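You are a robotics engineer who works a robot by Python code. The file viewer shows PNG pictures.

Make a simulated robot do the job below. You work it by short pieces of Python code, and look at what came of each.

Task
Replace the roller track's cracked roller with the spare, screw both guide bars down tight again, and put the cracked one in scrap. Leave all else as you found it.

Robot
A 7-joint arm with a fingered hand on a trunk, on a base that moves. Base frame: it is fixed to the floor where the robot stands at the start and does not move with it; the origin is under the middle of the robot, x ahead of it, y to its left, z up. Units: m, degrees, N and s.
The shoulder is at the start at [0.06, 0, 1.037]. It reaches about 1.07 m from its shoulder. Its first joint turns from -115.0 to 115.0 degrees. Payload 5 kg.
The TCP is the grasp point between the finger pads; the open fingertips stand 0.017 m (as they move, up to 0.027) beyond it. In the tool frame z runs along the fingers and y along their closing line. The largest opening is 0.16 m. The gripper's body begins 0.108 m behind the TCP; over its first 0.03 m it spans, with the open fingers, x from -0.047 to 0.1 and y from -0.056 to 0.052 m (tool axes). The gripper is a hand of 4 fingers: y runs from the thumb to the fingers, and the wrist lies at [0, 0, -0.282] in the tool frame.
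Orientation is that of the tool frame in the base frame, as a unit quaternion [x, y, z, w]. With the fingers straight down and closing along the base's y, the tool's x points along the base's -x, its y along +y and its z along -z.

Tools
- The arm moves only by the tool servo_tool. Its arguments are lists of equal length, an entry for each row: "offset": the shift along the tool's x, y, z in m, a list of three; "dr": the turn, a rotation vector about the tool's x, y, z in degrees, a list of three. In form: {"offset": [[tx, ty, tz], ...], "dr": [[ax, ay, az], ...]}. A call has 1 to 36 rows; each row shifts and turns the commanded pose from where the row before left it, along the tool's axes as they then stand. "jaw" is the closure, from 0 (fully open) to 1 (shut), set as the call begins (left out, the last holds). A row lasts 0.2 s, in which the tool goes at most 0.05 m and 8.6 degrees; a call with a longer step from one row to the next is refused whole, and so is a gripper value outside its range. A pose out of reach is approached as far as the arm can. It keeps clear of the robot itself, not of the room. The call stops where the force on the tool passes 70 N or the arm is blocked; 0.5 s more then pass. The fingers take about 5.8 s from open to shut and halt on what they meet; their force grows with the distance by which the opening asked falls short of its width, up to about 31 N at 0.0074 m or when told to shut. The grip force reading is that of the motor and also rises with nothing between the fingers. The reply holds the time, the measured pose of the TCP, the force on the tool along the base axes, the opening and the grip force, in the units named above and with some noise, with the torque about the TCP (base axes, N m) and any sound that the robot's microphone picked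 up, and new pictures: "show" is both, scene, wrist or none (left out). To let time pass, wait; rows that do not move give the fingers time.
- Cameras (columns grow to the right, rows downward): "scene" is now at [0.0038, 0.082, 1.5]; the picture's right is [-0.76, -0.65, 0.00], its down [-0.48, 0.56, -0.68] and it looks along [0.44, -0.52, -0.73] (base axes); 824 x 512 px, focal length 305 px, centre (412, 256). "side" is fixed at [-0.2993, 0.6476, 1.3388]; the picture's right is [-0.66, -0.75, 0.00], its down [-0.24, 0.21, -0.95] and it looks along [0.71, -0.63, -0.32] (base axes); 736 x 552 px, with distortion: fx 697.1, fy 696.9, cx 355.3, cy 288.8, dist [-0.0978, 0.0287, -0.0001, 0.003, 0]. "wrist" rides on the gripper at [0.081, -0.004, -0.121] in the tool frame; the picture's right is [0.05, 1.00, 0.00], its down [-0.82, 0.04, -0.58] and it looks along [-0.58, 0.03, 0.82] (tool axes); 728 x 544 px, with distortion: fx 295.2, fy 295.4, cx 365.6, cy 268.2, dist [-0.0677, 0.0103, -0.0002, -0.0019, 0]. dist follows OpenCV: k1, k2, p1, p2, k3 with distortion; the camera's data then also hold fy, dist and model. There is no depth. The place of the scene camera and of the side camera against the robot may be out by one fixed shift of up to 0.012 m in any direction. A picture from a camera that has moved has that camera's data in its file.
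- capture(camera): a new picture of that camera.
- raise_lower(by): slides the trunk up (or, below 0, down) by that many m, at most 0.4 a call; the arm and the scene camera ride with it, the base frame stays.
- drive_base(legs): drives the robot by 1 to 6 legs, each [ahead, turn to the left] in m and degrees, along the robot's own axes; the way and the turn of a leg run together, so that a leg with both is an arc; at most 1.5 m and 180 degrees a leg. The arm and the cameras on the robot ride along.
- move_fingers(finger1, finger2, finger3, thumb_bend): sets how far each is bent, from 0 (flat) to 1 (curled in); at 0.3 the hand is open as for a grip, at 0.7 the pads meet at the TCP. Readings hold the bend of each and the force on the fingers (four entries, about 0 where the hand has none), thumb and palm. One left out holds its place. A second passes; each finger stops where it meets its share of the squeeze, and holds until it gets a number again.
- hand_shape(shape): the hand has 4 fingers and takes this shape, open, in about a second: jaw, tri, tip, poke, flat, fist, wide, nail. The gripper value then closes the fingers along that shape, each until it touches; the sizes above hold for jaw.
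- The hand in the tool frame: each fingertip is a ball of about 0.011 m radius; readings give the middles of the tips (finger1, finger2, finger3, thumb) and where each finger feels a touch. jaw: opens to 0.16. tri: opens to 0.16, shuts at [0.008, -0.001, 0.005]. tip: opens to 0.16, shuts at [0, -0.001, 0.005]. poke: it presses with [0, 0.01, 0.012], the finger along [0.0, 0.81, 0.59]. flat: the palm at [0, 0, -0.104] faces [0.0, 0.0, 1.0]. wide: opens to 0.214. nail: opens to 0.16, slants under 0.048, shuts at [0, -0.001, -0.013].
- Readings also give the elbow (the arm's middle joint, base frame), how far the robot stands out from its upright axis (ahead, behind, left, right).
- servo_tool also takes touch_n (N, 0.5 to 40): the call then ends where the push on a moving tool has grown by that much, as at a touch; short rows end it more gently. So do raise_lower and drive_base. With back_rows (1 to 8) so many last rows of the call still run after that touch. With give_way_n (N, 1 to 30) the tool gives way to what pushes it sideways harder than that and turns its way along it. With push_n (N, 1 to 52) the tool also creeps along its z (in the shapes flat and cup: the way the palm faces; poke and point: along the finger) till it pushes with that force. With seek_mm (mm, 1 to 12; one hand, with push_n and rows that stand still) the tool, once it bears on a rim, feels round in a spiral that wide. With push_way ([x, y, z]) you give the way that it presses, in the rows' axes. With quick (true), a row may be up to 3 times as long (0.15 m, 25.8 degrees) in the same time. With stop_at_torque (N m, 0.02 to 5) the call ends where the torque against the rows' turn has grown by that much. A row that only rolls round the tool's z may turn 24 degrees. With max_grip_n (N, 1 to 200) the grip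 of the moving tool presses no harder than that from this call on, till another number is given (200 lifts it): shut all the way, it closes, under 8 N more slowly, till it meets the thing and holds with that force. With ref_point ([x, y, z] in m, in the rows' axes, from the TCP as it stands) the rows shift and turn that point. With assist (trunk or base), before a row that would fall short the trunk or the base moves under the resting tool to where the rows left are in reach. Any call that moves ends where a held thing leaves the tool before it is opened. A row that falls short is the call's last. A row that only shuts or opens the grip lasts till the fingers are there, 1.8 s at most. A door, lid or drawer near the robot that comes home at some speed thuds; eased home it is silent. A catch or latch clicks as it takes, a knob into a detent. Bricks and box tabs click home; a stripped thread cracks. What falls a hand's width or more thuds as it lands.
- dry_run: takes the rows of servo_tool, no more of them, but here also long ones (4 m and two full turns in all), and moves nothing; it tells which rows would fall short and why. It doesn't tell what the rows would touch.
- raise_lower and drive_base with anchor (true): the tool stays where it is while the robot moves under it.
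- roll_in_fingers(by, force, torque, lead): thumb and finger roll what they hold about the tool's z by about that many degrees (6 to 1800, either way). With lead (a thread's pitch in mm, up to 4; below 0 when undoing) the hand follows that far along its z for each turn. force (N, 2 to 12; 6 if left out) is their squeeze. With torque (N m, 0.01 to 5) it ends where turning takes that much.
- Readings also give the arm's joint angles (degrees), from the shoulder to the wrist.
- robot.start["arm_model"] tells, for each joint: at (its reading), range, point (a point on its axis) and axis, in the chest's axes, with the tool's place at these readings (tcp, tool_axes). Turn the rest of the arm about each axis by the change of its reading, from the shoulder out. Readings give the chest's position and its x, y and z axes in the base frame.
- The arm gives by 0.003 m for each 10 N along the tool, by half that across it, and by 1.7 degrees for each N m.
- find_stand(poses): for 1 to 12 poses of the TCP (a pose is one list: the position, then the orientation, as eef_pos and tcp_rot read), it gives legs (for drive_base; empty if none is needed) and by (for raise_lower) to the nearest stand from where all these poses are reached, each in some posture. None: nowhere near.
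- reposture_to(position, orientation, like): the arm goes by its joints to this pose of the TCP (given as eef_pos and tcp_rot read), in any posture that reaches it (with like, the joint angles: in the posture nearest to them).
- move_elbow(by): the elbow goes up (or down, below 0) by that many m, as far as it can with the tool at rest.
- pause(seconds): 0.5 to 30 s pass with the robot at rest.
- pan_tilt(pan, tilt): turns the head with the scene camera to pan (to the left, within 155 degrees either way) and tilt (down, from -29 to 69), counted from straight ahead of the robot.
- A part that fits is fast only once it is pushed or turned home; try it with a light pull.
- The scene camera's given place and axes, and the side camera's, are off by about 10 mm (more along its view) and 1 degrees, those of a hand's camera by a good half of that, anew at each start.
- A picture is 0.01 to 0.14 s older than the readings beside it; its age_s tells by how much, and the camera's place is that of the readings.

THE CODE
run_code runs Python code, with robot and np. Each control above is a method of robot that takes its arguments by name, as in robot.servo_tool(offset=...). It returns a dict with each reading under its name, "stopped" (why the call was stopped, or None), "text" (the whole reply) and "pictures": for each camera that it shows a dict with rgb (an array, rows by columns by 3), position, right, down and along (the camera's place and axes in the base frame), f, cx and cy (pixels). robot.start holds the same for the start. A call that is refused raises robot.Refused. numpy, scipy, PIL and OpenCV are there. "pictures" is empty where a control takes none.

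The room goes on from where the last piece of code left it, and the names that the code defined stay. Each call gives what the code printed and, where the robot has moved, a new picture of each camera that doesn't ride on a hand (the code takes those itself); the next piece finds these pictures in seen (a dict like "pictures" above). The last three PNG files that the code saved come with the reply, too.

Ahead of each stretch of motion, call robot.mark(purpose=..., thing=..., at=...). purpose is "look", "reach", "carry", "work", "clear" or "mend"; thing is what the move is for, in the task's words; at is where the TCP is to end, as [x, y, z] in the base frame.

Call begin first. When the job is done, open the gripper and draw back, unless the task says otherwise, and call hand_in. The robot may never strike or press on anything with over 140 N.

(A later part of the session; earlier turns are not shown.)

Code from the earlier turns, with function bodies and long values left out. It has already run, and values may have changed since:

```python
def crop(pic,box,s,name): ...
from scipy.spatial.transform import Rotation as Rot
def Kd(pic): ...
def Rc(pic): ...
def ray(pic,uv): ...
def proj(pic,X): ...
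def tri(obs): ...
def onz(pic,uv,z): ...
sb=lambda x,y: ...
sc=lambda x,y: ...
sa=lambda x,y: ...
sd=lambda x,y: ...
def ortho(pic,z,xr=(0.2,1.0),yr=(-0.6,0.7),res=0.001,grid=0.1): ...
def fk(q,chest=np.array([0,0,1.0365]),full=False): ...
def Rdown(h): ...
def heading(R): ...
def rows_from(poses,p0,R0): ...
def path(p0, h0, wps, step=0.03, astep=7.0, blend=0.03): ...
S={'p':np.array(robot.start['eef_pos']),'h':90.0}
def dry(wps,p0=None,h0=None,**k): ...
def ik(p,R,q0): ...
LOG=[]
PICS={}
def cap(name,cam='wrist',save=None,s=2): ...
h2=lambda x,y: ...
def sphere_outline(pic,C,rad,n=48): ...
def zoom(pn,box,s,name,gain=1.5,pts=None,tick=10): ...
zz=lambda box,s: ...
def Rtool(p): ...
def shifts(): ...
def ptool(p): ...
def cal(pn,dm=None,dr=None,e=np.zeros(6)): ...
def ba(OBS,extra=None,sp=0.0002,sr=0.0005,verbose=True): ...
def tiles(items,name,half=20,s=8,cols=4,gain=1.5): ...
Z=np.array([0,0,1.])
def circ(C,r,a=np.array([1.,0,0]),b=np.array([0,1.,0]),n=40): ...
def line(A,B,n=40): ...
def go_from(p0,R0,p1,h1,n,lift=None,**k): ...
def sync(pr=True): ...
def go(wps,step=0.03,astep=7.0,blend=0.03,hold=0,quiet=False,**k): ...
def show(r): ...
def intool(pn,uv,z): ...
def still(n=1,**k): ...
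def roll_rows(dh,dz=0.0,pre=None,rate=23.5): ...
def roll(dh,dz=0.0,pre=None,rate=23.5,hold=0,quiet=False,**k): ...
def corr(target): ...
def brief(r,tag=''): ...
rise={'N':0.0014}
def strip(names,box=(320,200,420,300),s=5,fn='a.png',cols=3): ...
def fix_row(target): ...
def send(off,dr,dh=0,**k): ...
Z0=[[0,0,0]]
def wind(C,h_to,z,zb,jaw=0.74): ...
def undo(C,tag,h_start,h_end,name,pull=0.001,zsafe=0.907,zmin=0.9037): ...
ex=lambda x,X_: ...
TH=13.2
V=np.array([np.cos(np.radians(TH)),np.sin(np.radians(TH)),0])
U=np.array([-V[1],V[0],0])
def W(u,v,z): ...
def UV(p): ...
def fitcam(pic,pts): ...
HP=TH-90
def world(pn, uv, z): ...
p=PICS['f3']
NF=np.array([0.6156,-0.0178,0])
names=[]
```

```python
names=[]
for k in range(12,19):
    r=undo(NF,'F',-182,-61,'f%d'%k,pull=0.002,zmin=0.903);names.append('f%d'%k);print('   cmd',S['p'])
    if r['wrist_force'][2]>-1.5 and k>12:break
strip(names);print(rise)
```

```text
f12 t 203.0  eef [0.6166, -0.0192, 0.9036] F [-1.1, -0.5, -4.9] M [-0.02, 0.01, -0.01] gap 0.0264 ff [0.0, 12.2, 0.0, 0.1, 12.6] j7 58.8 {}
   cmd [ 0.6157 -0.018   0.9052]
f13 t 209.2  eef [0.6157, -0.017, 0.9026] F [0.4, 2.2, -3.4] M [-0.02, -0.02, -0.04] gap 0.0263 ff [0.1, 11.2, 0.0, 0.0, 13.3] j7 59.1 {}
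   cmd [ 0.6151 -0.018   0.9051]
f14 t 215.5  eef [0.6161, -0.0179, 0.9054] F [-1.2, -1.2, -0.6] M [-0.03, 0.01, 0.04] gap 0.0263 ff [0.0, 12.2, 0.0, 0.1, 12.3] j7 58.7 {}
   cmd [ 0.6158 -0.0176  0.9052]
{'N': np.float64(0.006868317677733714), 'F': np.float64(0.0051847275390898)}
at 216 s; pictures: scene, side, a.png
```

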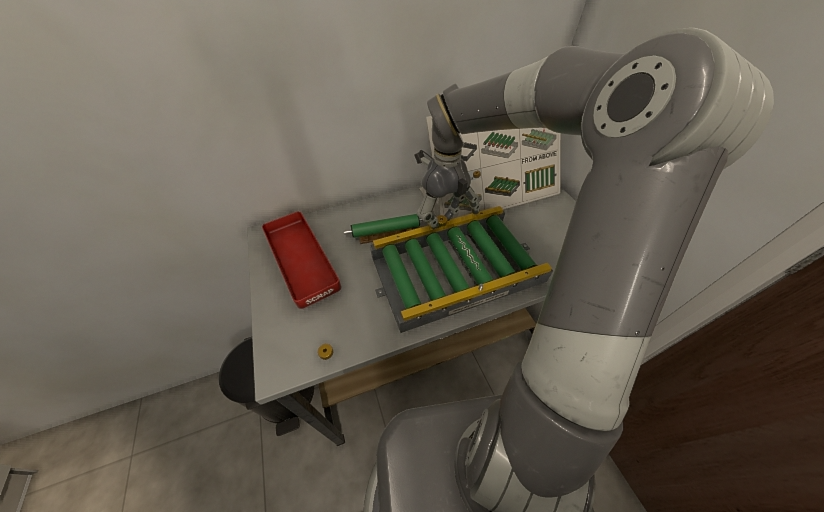

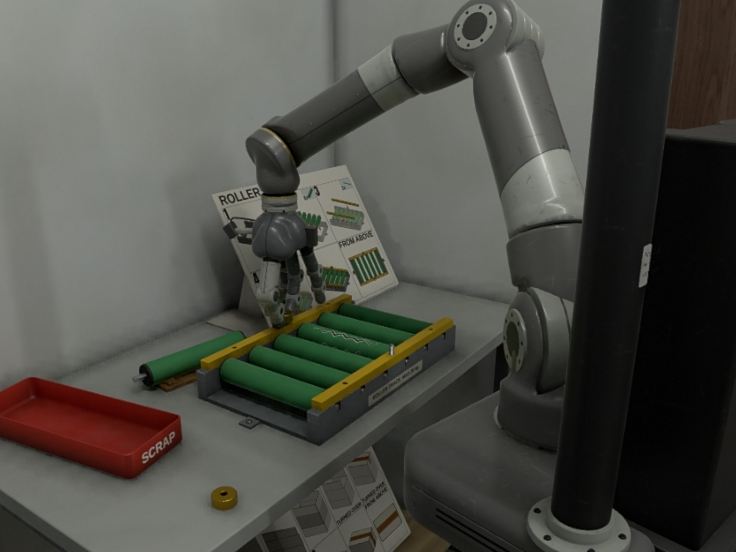

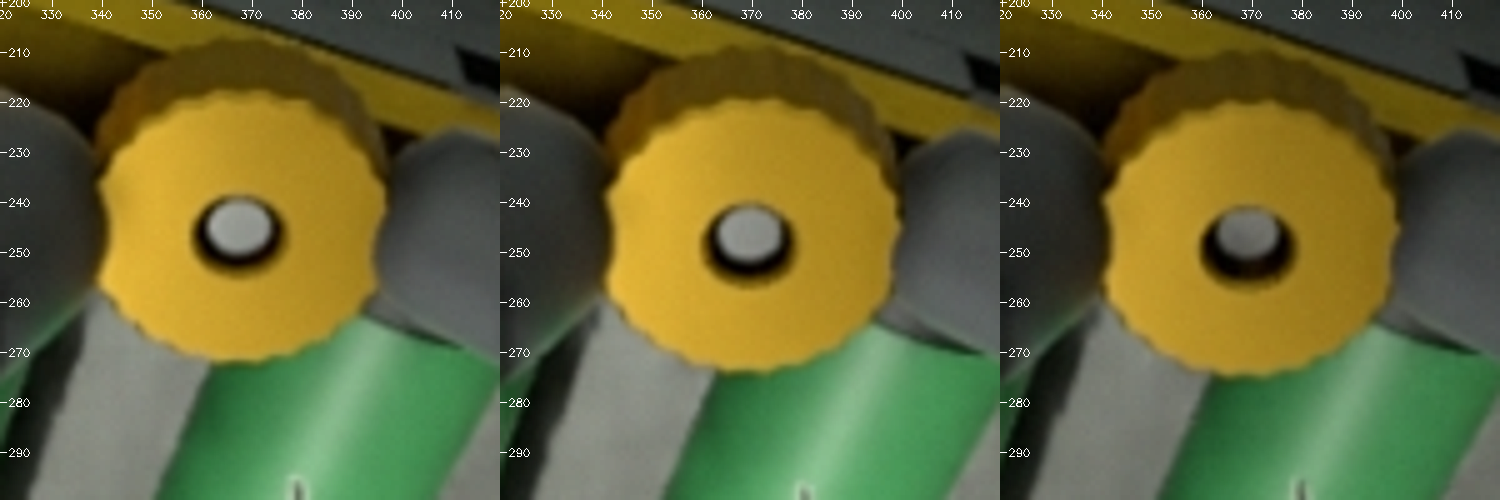

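```python
PN2=W(0.37,0.076,0.0)
robot.mark(purpose='carry',thing='thumb nut of the far guide bar',at=(PN2+0.839*Z).tolist())
r=send([[0,0,-0.001]]*2+[[0,0,-0.003]]*5,Z0*7,touch_n=4);brief(r)
if not r['stopped']:
    wps=[(W(0.02,0.21,0.945),-63),(W(0.355,0.076,0.94),HP),(PN2+0.848*Z,HP)]
    r=go(wps,step=0.025,astep=8.4,blend=0.025)
    r=send([[0,0,0.003],[0,0,0.002]]+[[0,0,0.001]]*7,Z0*9,touch_n=2.0);brief(r)
    cap('p3',save='a.png')
```

```text
t 217.3  eef [0.6162, -0.0193, 0.9234] F [-0.4, -0.7, -1.3] M [-0.01, -0.04, -0.01] gap 0.0263 ff [0.0, 12.2, 0.1, 0.0, 12.3] j7 57.0 {}
t 222.0   eef [0.3889, 0.3098, 0.8484] cmd [0.3896 0.3103 0.8488] h -76.6 F [0.3, -0.3, -0.9] M [-0.01, -0.01, -0.02] gap 0.0263 gf 14.2
    ff [0.0, 12.1, 0.0, 0.0, 12.1, 0.0] tips [-0.0002, 0.0224, 0.0052] [-0.0002, -0.0243, 0.0036] q [0.0, 25.4, 50.0, 119.7, -41.2, 54.2, 128.8] z [0. 0.]
    extra {'touch': [None, [0.0007, 0.0169, 0.0061], None, [0.0007, -0.0155, 0.0041]], 'stops so far': 1}
 t 224.4 stopped in row 9: the force on the tool changed by as much as was asked; the commanded pose now lies on the row's line, as far along as the tool got eef [0.3902, 0.3105, 0.8391] F [0.4, -0.5, 0.2] M [0.03, -0.02, 0.01] gap 0.0263 ff [0.1, 12.7, 0.0, 0.1, 14.2] j7 130.1 {}
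at 224 s; pictures: scene, side, a.png
```

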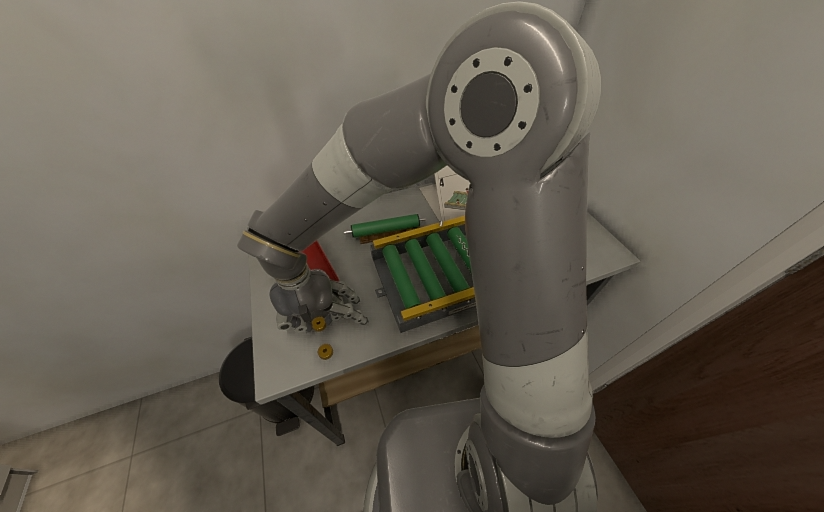

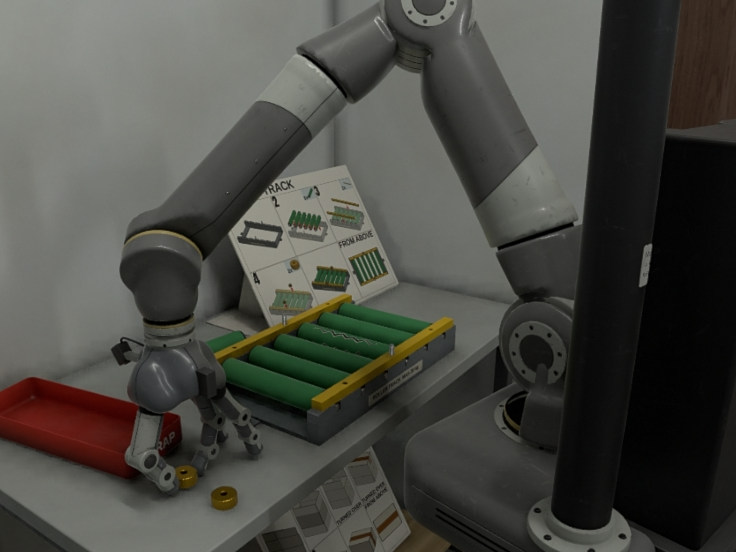

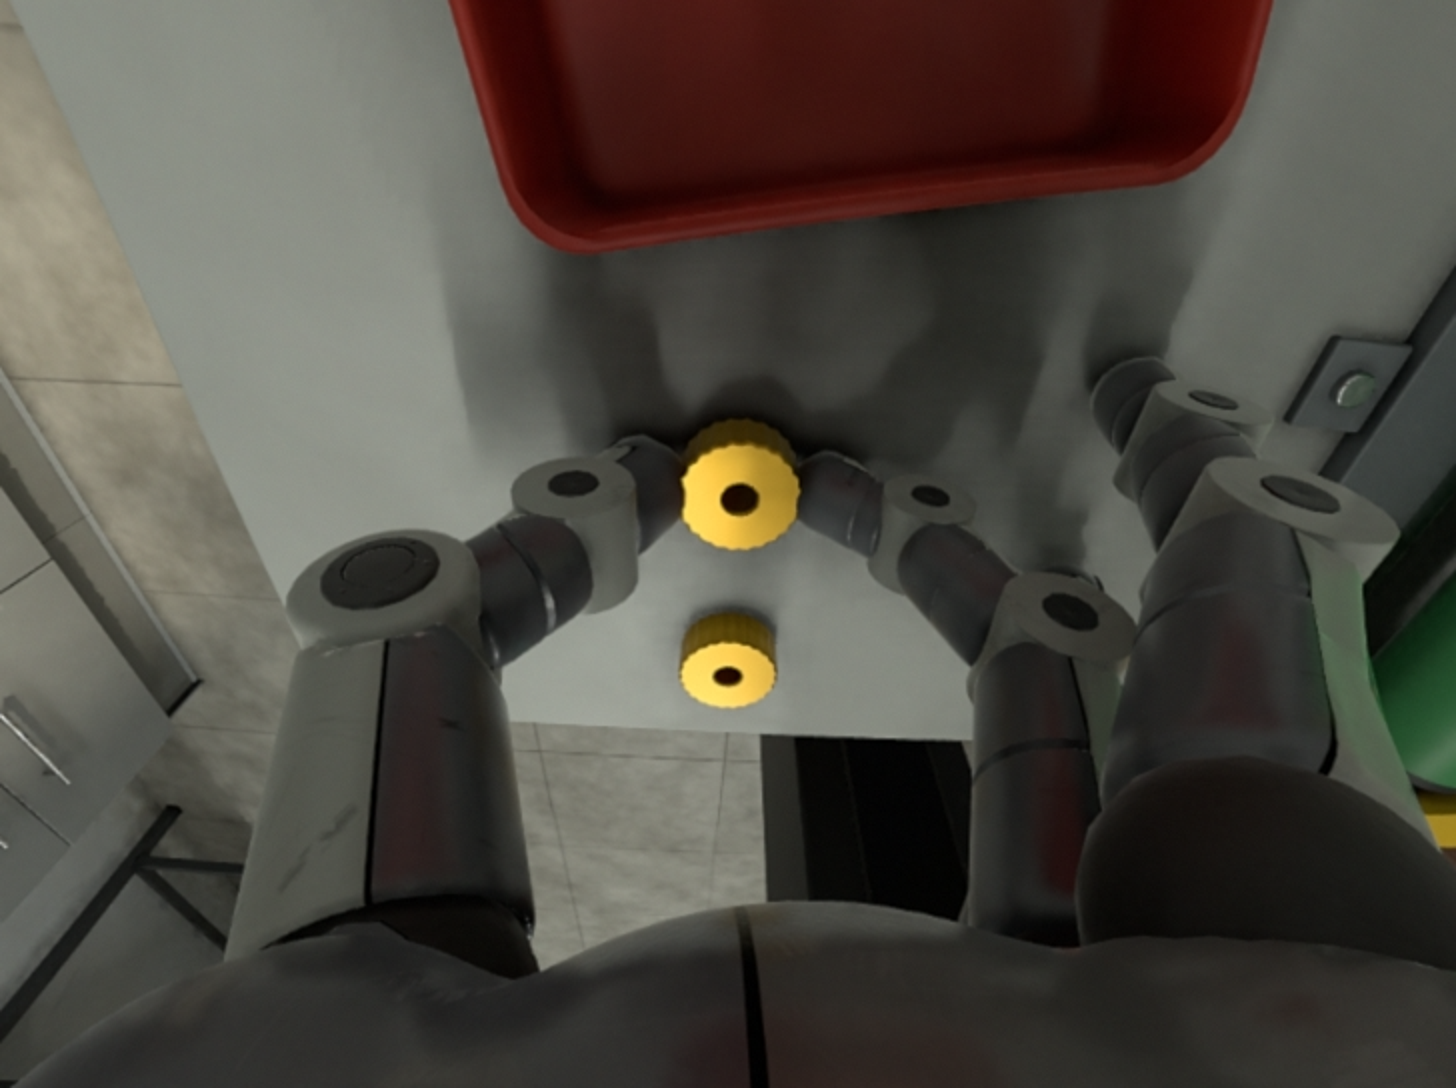

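```python
robot.mark(purpose='clear',thing='thumb nut of the far guide bar',at=W(0.33,0.06,0.94).tolist())
r=send([[0,0,-0.001],[0,0,-0.001],[0,0,0]],Z0*3,jaw=0.72);brief(r)
cap('p4');strip(['p3','p4'],fn='b.png')
assert max(r['finger forces'])<1
r=go([(PN2+0.90*Z,HP),(W(0.33,0.06,0.945),HP-15)],step=0.03,astep=8,quiet=True)
HB=TH-180
robot.mark(purpose='reach',thing='near guide bar',at=W(0,0,0.884).tolist())
r=robot.hand_shape(shape='jaw');LOG.append(r)
r=go([(W(0.04,0,0.95),HB+8),(W(0,0,0.925),HB)],step=0.02,astep=6,jaw=0.76,max_grip_n=20)
print(r['fingertips'])
cap('b0',save='a.png')
```

```text
t 225.4  eef [0.3894, 0.3095, 0.8403] F [-0.6, 1.0, -0.4] M [0.03, 0.0, -0.03] gap 0.0424 ff [0.0, 0.1, 0.0, 0.0, 0.1] j7 129.8 {}
t 232.6   eef [0.4009, -0.0696, 0.9239] cmd [ 0.4002 -0.0678  0.9249] h -166.7 F [0.0, 0.2, 0.5] M [-0.03, 0.0, 0.04] gap 0.0382 gf 0.1
    ff [0.0, 0.1, 0.0, 0.0, 0.0, 0.1] tips [0.0005, 0.0288, 0.0065] [-0.0005, -0.032, 0.0043] q [41.2, -3.7, 28.8, 132.6, -13.7, 59.2, 137.3] z [0.0028 0.0003]
    extra {'stops so far': 1}
[[0.0302, 0.0304, 0.0073], [0.0005, 0.0288, 0.0065], [-0.0308, 0.0287, 0.0061], [-0.0005, -0.032, 0.0043]]
at 233 s; pictures: scene, side, b.png, a.png
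```

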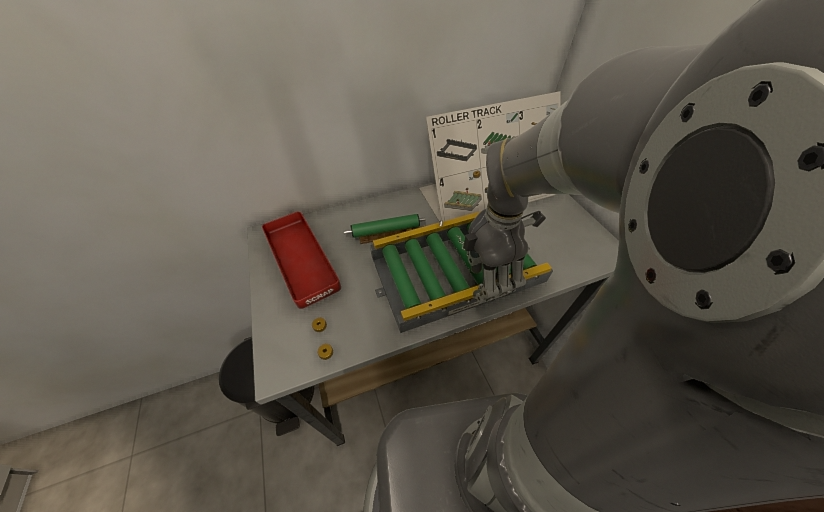

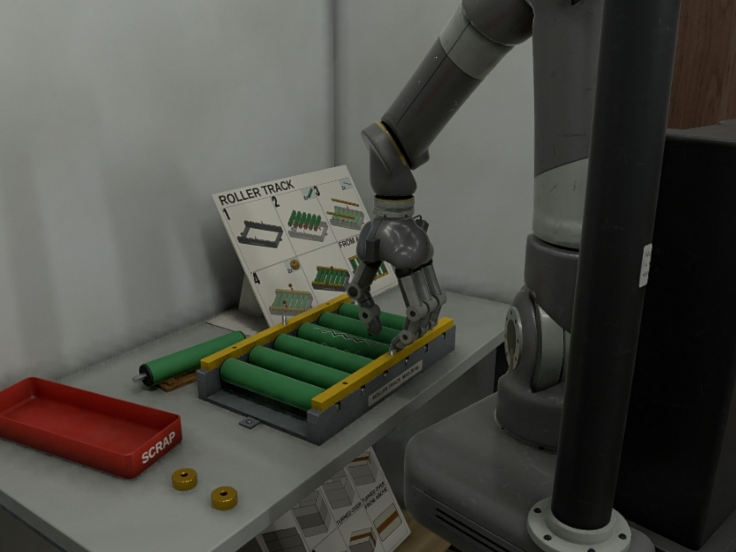

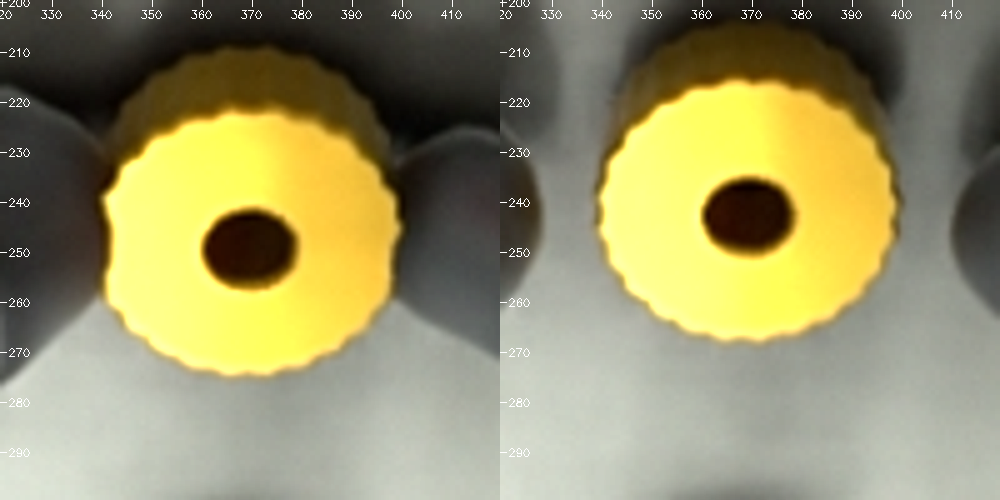

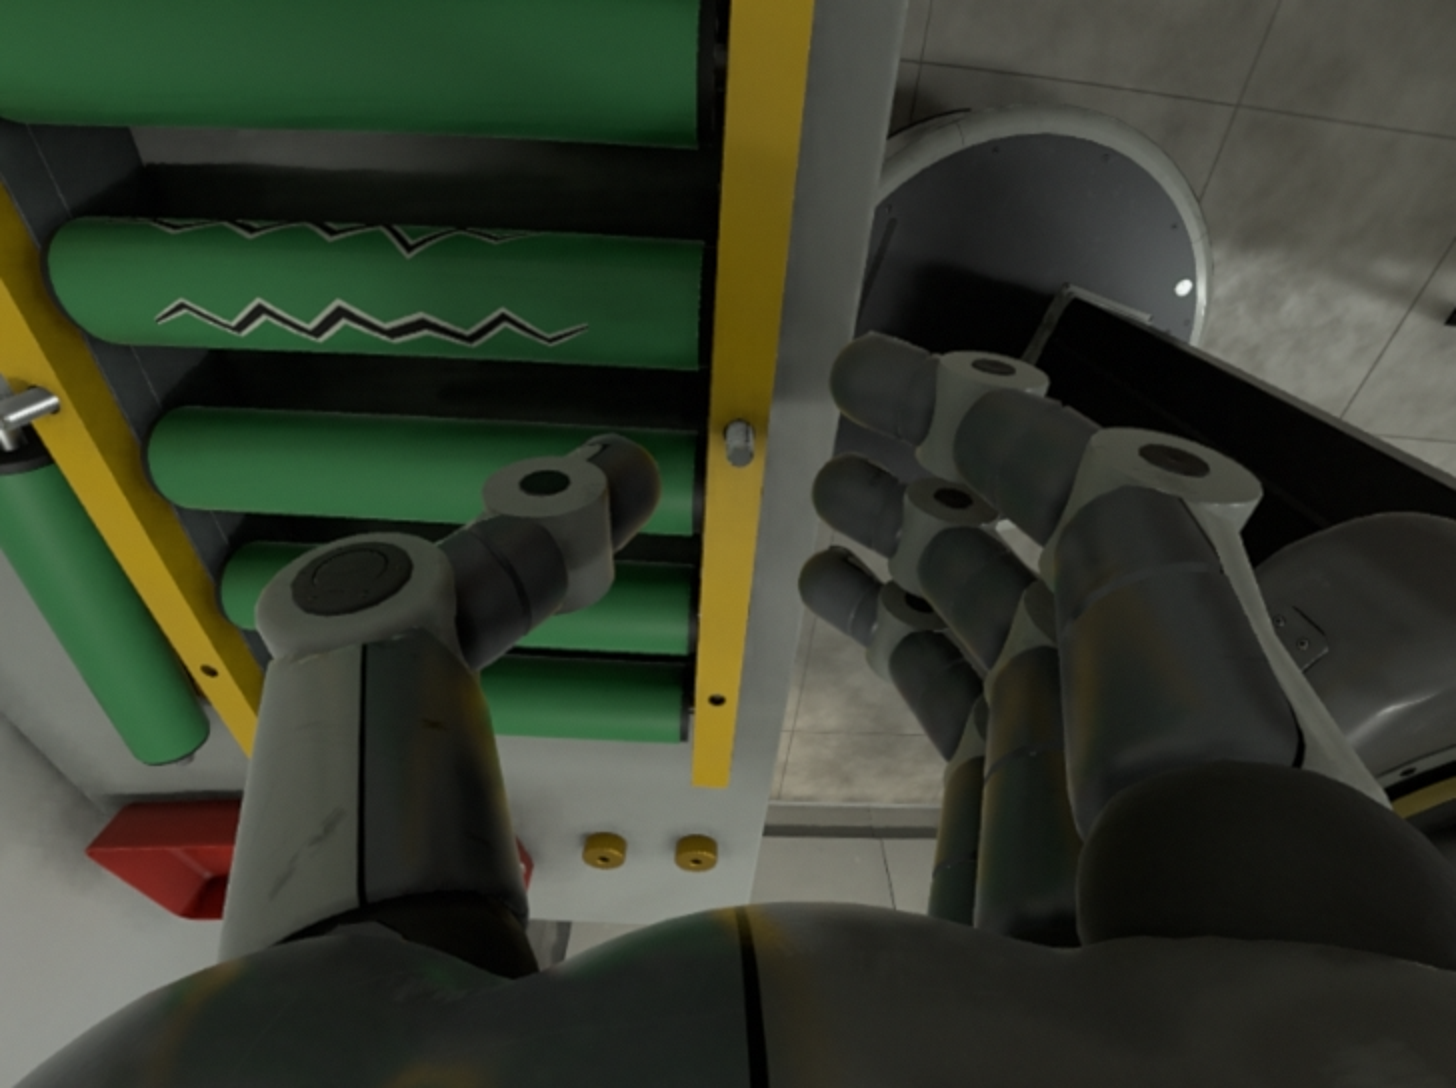

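```python
r=go([(W(0,0,0.8845),HB)],step=0.01,touch_n=4)
assert not r['stopped']
r=still(1,jaw=1.0,max_grip_n=20);print(r['fingertips'])
cap('b1',save='a.png');GN=dict(S)
```

```text
t 234.7   eef [0.3996, -0.0679, 0.8837] cmd [ 0.4001 -0.0679  0.8844] h -166.6 F [0.2, 1.1, 0.4] M [0.04, 0.0, -0.01] gap 0.0382 gf 0.0
    ff [0.0, 0.0, 0.0, 0.1, 0.0, 0.1] tips [0.0005, 0.0288, 0.0065] [-0.0005, -0.032, 0.0043] q [40.5, 0.9, 29.0, 135.5, -14.3, 50.7, 142.8] z [ 0.0044 -0.0009]
    extra {'stops so far': 1}
t 236.3   eef [0.3995, -0.068, 0.8836] cmd [ 0.4006 -0.068   0.8844] h -166.7 F [-0.23, 0.02, 0.43] M [0.0, 0.04, -0.07] gap 0.0134 gf 19.6
    ff [6.6, 5.7, 5.2, 0.0, 17.2, 0.0] tips [-0.0002, 0.0165, 0.0058] [-0.0003, -0.02, 0.0045] q [40.5, 0.9, 29.0, 135.5, -14.3, 50.7, 142.8] z [ 0.0031 -0.0025]
    extra {'touch': [[0.0295, 0.0083, 0.0069], [0.0005, 0.0069, 0.0062], [-0.0307, 0.0074, 0.006], [0.0, -0.0094, 0.0036]], 'stops so far': 1}
[[0.0292, 0.0164, 0.0078], [-0.0002, 0.0165, 0.0058], [-0.03, 0.0158, 0.0061], [-0.0003, -0.02, 0.0045]]
at 236 s; pictures: scene, side, a.png
```

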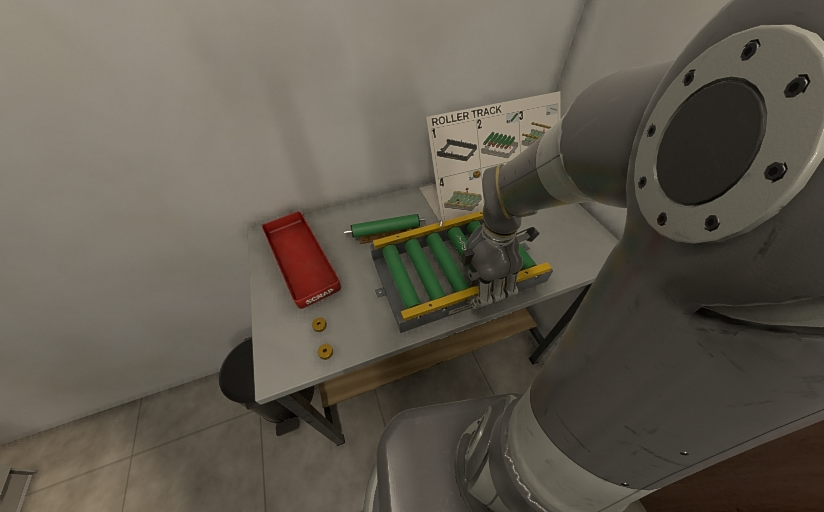

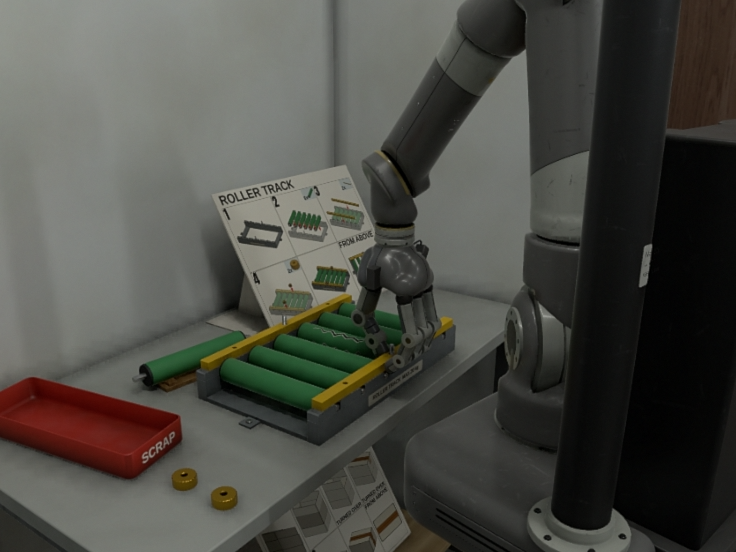

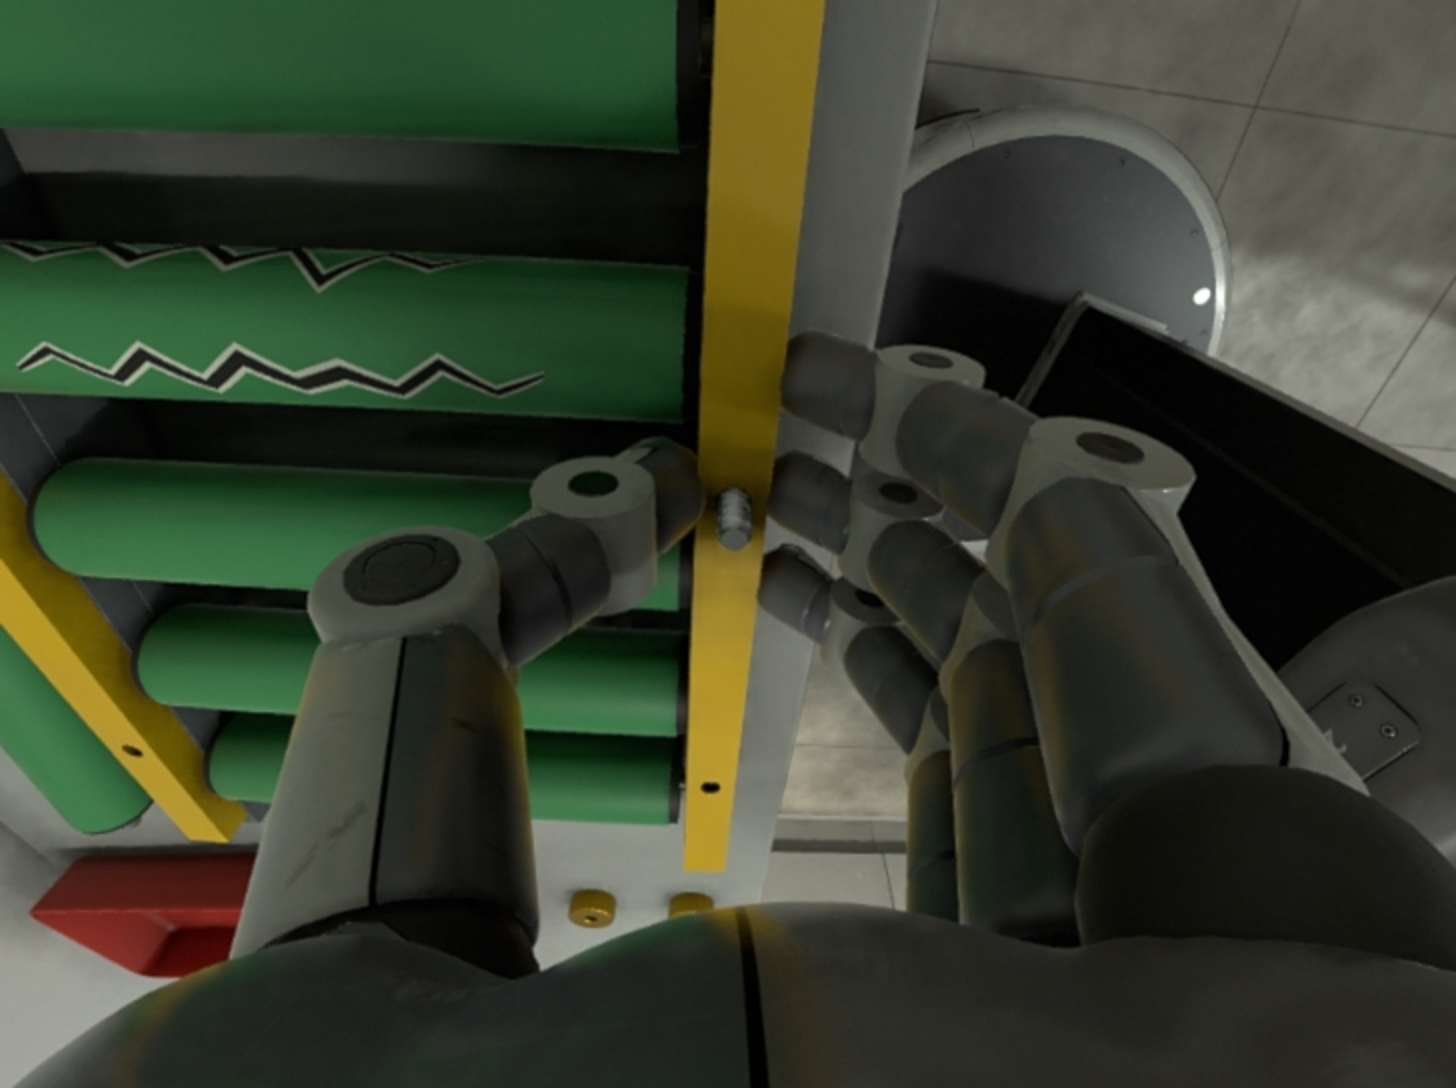

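```python
PB1=W(-0.34,0.052,0);PB2=W(-0.27,0.052,0)
robot.mark(purpose='carry',thing='near guide bar',at=(PB1+0.839*Z).tolist())
r=send([[0,0,-0.002]]*2+[[0,0,-0.005]]*8,Z0*10,touch_n=10);show(r)
cap('b2',save='a.png')
```

```text
t 238.7   eef [0.401, -0.068, 0.9287] cmd [ 0.4006 -0.068   0.9284] h -166.5 F [0.3, 0.2, -0.9] M [0.02, 0.0, 0.02] gap 0.0132 gf 20.2
    ff [6.8, 6.4, 6.0, 0.0, 19.1, 0.0] tips [-0.0002, 0.0165, 0.0058] [-0.0003, -0.02, 0.0045] q [40.3, -4.3, 28.0, 132.3, -13.8, 60.0, 136.9] z [ 0.0035 -0.0053]
    extra {'touch': [[0.0301, 0.0077, 0.0073], [-0.0003, 0.0075, 0.0057], [-0.0304, 0.0084, 0.0063], [0.0003, -0.0098, 0.004]], 'stops so far': 1}
at 239 s; pictures: scene, side, a.png
```

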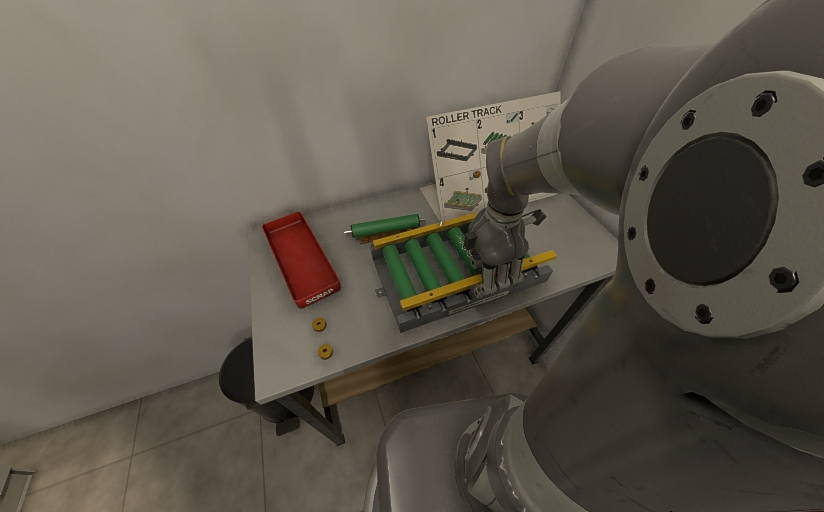

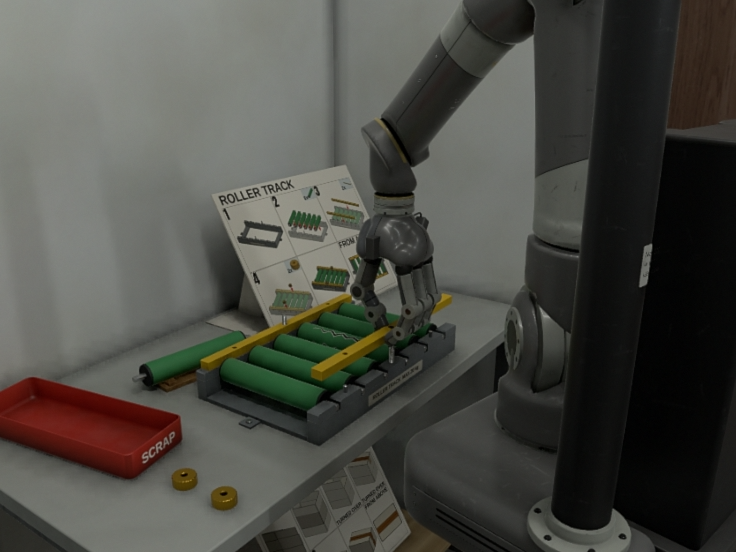

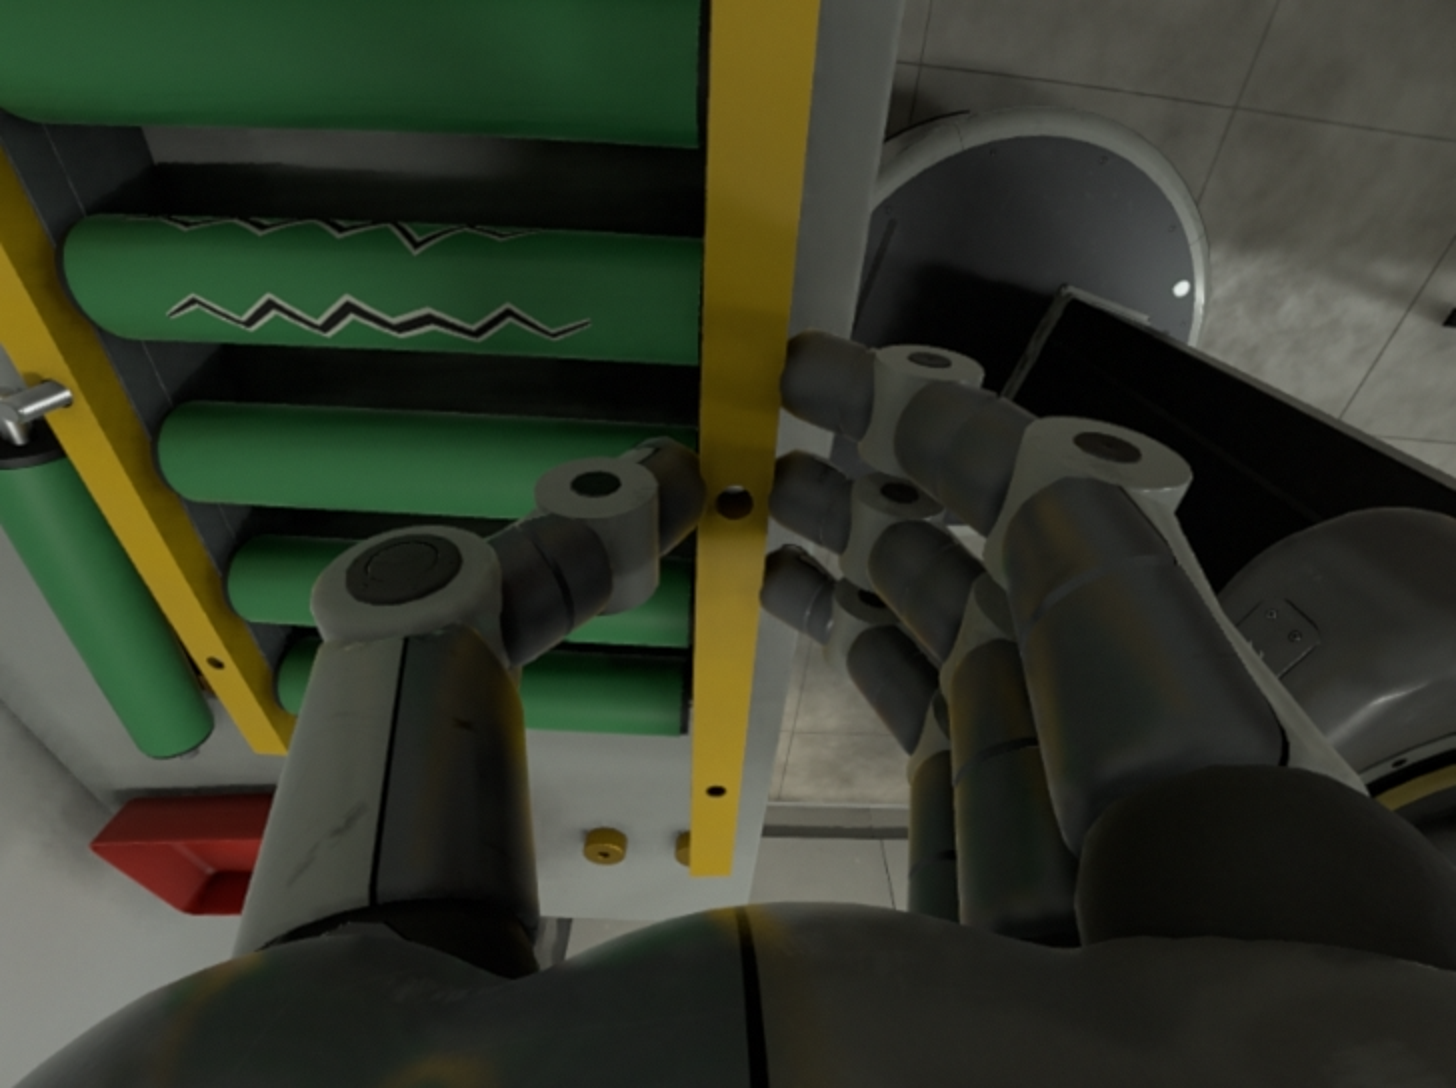

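```python
wps=[(W(-0.03,0.003,0.94),HB+8),(PB1+0.01*U+0.93*Z,HP),(PB1+0.85*Z,HP)]
off,dr=rows_from(path(S['p'],S['h'],wps,0.022,6,0.025),S['p'],S['R']);d=robot.dry_run(offset=off,dr=dr);print(len(off),d['text'])
if 'every row' in d['text']:
    r=go(wps,step=0.022,astep=6,blend=0.025)
    cap('b3',save='a.png')
```

```text
21 every row is in reach
fingertips at the last pose, as now bent (base frame): [[0.561, -0.395, 0.843], [0.532, -0.402, 0.844], [0.502, -0.409, 0.844], [0.523, -0.367, 0.846]]
t 243.3   eef [0.5282, -0.3872, 0.8499] cmd [ 0.5282 -0.3863  0.8504] h -77.0 F [0.8, -0.6, -1.7] M [-0.03, 0.01, -0.02] gap 0.0135 gf 20.0
    ff [6.8, 6.7, 6.1, 0.0, 19.5, 0.1] tips [-0.0002, 0.0165, 0.0058] [-0.0003, -0.02, 0.0045] q [56.0, 38.3, 22.8, 88.7, -34.7, 66.1, 31.0] z [0.002  0.0002]
    extra {'touch': [[0.0302, 0.0085, 0.0066], [-0.0002, 0.0078, 0.0058], [-0.0299, 0.0085, 0.0061], [-0.0006, -0.0103, 0.0036]], 'stops so far': 1}
at 243 s; pictures: scene, side, a.png
```

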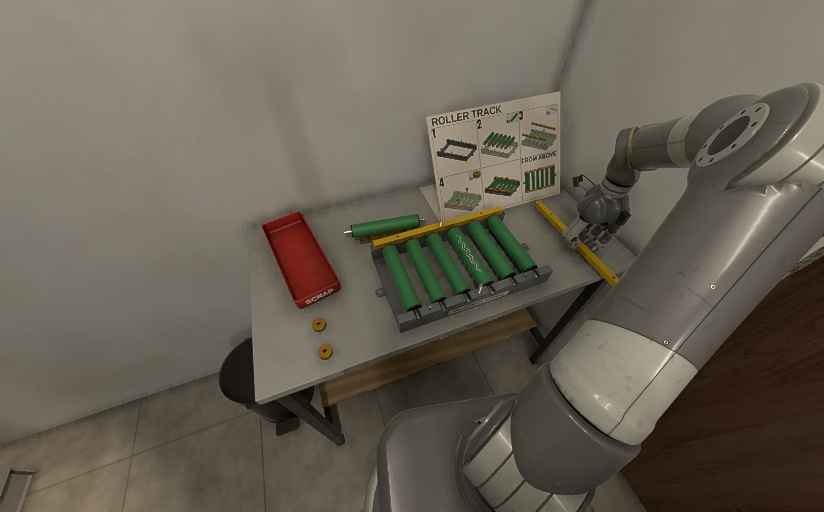

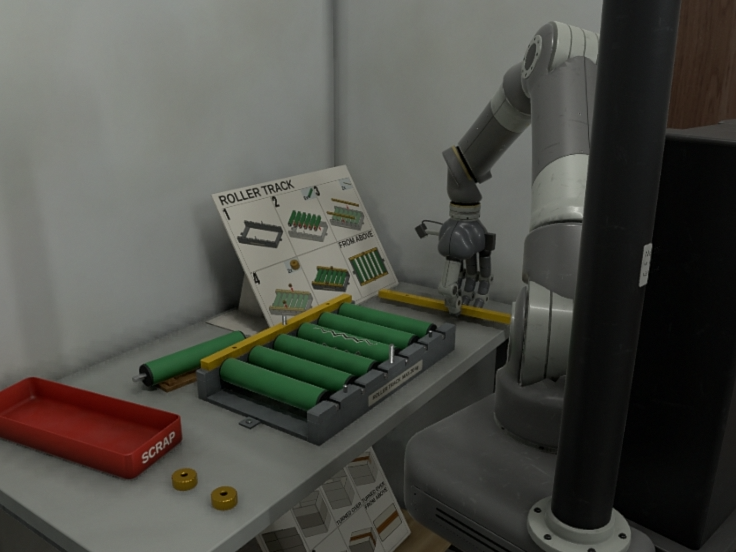

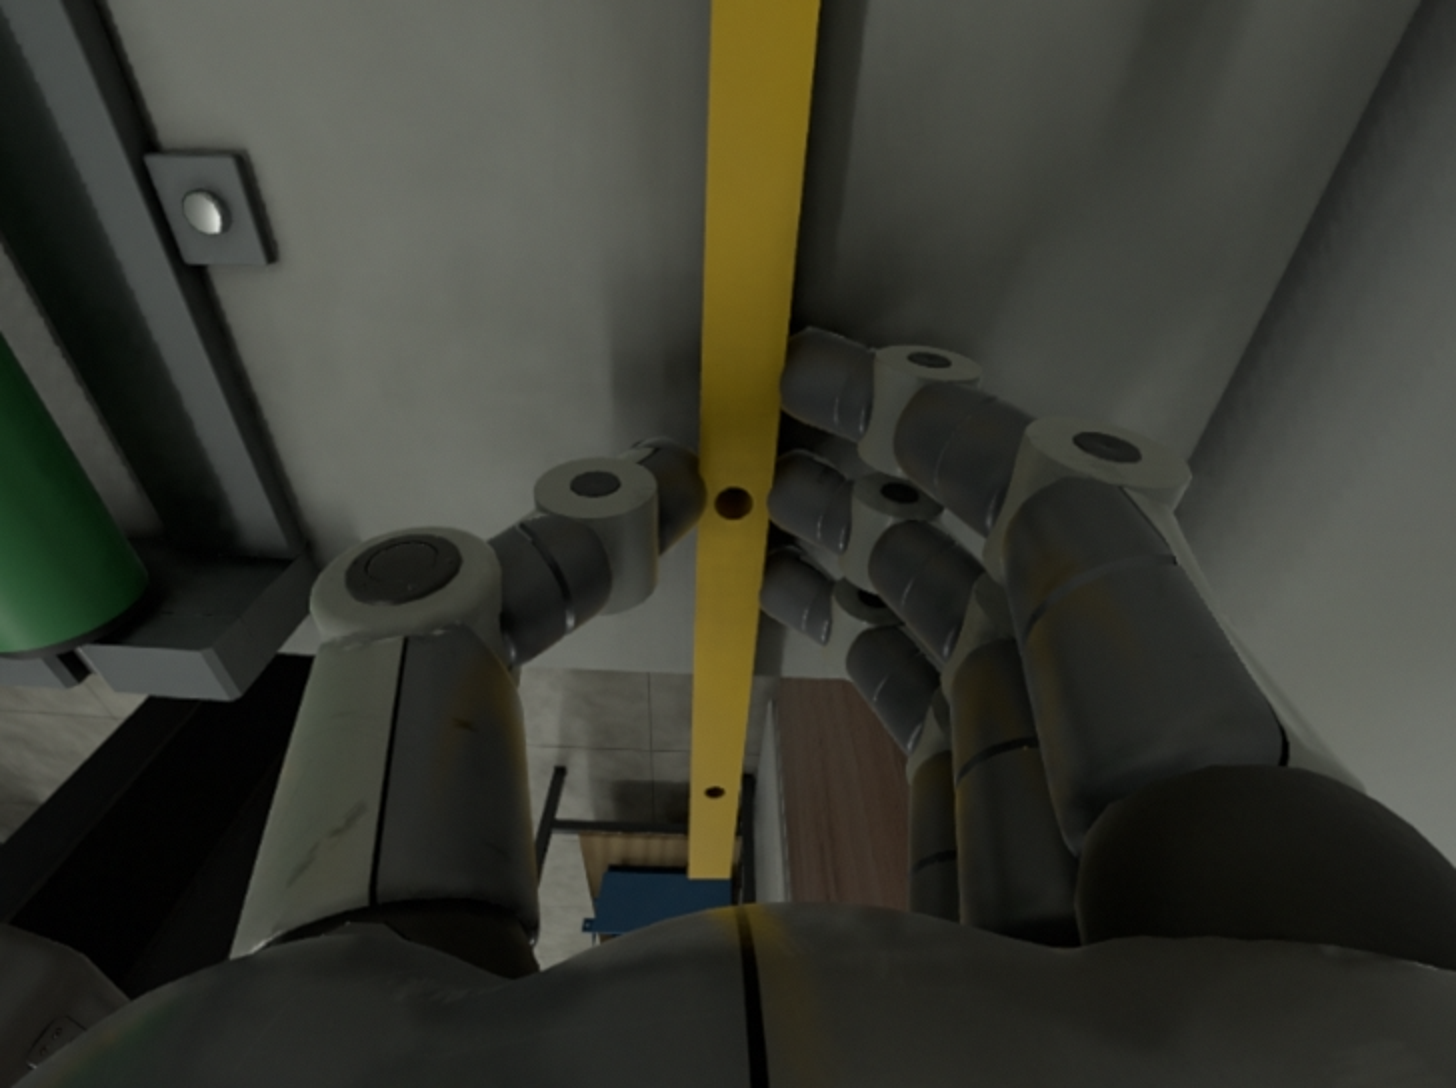

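```python
r=send([[0,0,0.003],[0,0,0.003]]+[[0,0,0.001]]*9,Z0*11,touch_n=2.5);brief(r)
assert r['stopped']
robot.mark(purpose='clear',thing='near guide bar',at=(PB1+0.93*Z).tolist())
r=send([[0,0,-0.001],[0,0,-0.001],[0,0,0]],Z0*3,jaw=0.78);show(r)
cap('b4',save='b.png');PB1c=dict(S)
assert max(r['finger forces'])<1
NF=np.array([0.6154,-0.0178,0])
robot.mark(purpose='reach',thing='far guide bar',at=(NF+0.8845*Z).tolist())
r=go([(PB1+0.94*Z,HP),(NF-0.03*U-0.02*V+0.95*Z,TH-8),(NF+0.925*Z,TH)],step=0.03,astep=7,blend=0.025)
cap('b5',save='a.png')
```

```text
t 245.8 stopped in row 10: the force on the tool changed by as much as was asked; the commanded pose now lies on the row's line, as far along as the tool got eef [0.5277, -0.3871, 0.8388] F [-0.6, 0.6, 0.5] M [-0.02, -0.04, 0.0] gap 0.0136 ff [8.9, 6.5, 6.4, 0.1, 20.4] j7 32.3 {}
t 246.9   eef [0.5285, -0.3875, 0.841] cmd [ 0.5281 -0.3865  0.841 ] h -77.0 F [0.5, -1.1, 0.0] M [-0.05, 0.0, -0.04] gap 0.0337 gf 0.0
    ff [0.0, 0.1, 0.0, 0.0, 0.1, 0.0] tips [0.0003, 0.0277, 0.0061] [-0.0007, -0.0298, 0.0042] q [56.6, 39.2, 23.8, 88.9, -35.6, 65.1, 32.2] z [0.004  0.0005]
    extra {'stops so far': 1}
t 251.2   eef [0.6154, -0.019, 0.9238] cmd [ 0.6155 -0.0175  0.9247] h 13.1 F [0.1, 0.4, 0.0] M [0.0, 0.0, 0.0] gap 0.0347 gf 0.0
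    ff [0.0, 0.1, 0.0, 0.0, 0.1, 0.0] tips [0.0003, 0.0277, 0.0061] [-0.0007, -0.0298, 0.0042] q [37.3, 32.2, 47.4, 95.9, -46.9, 75.0, -16.2] z [-0.0016  0.0012]
    extra {'stops so far': 1}
at 251 s; pictures: scene, side, b.png, a.png
```

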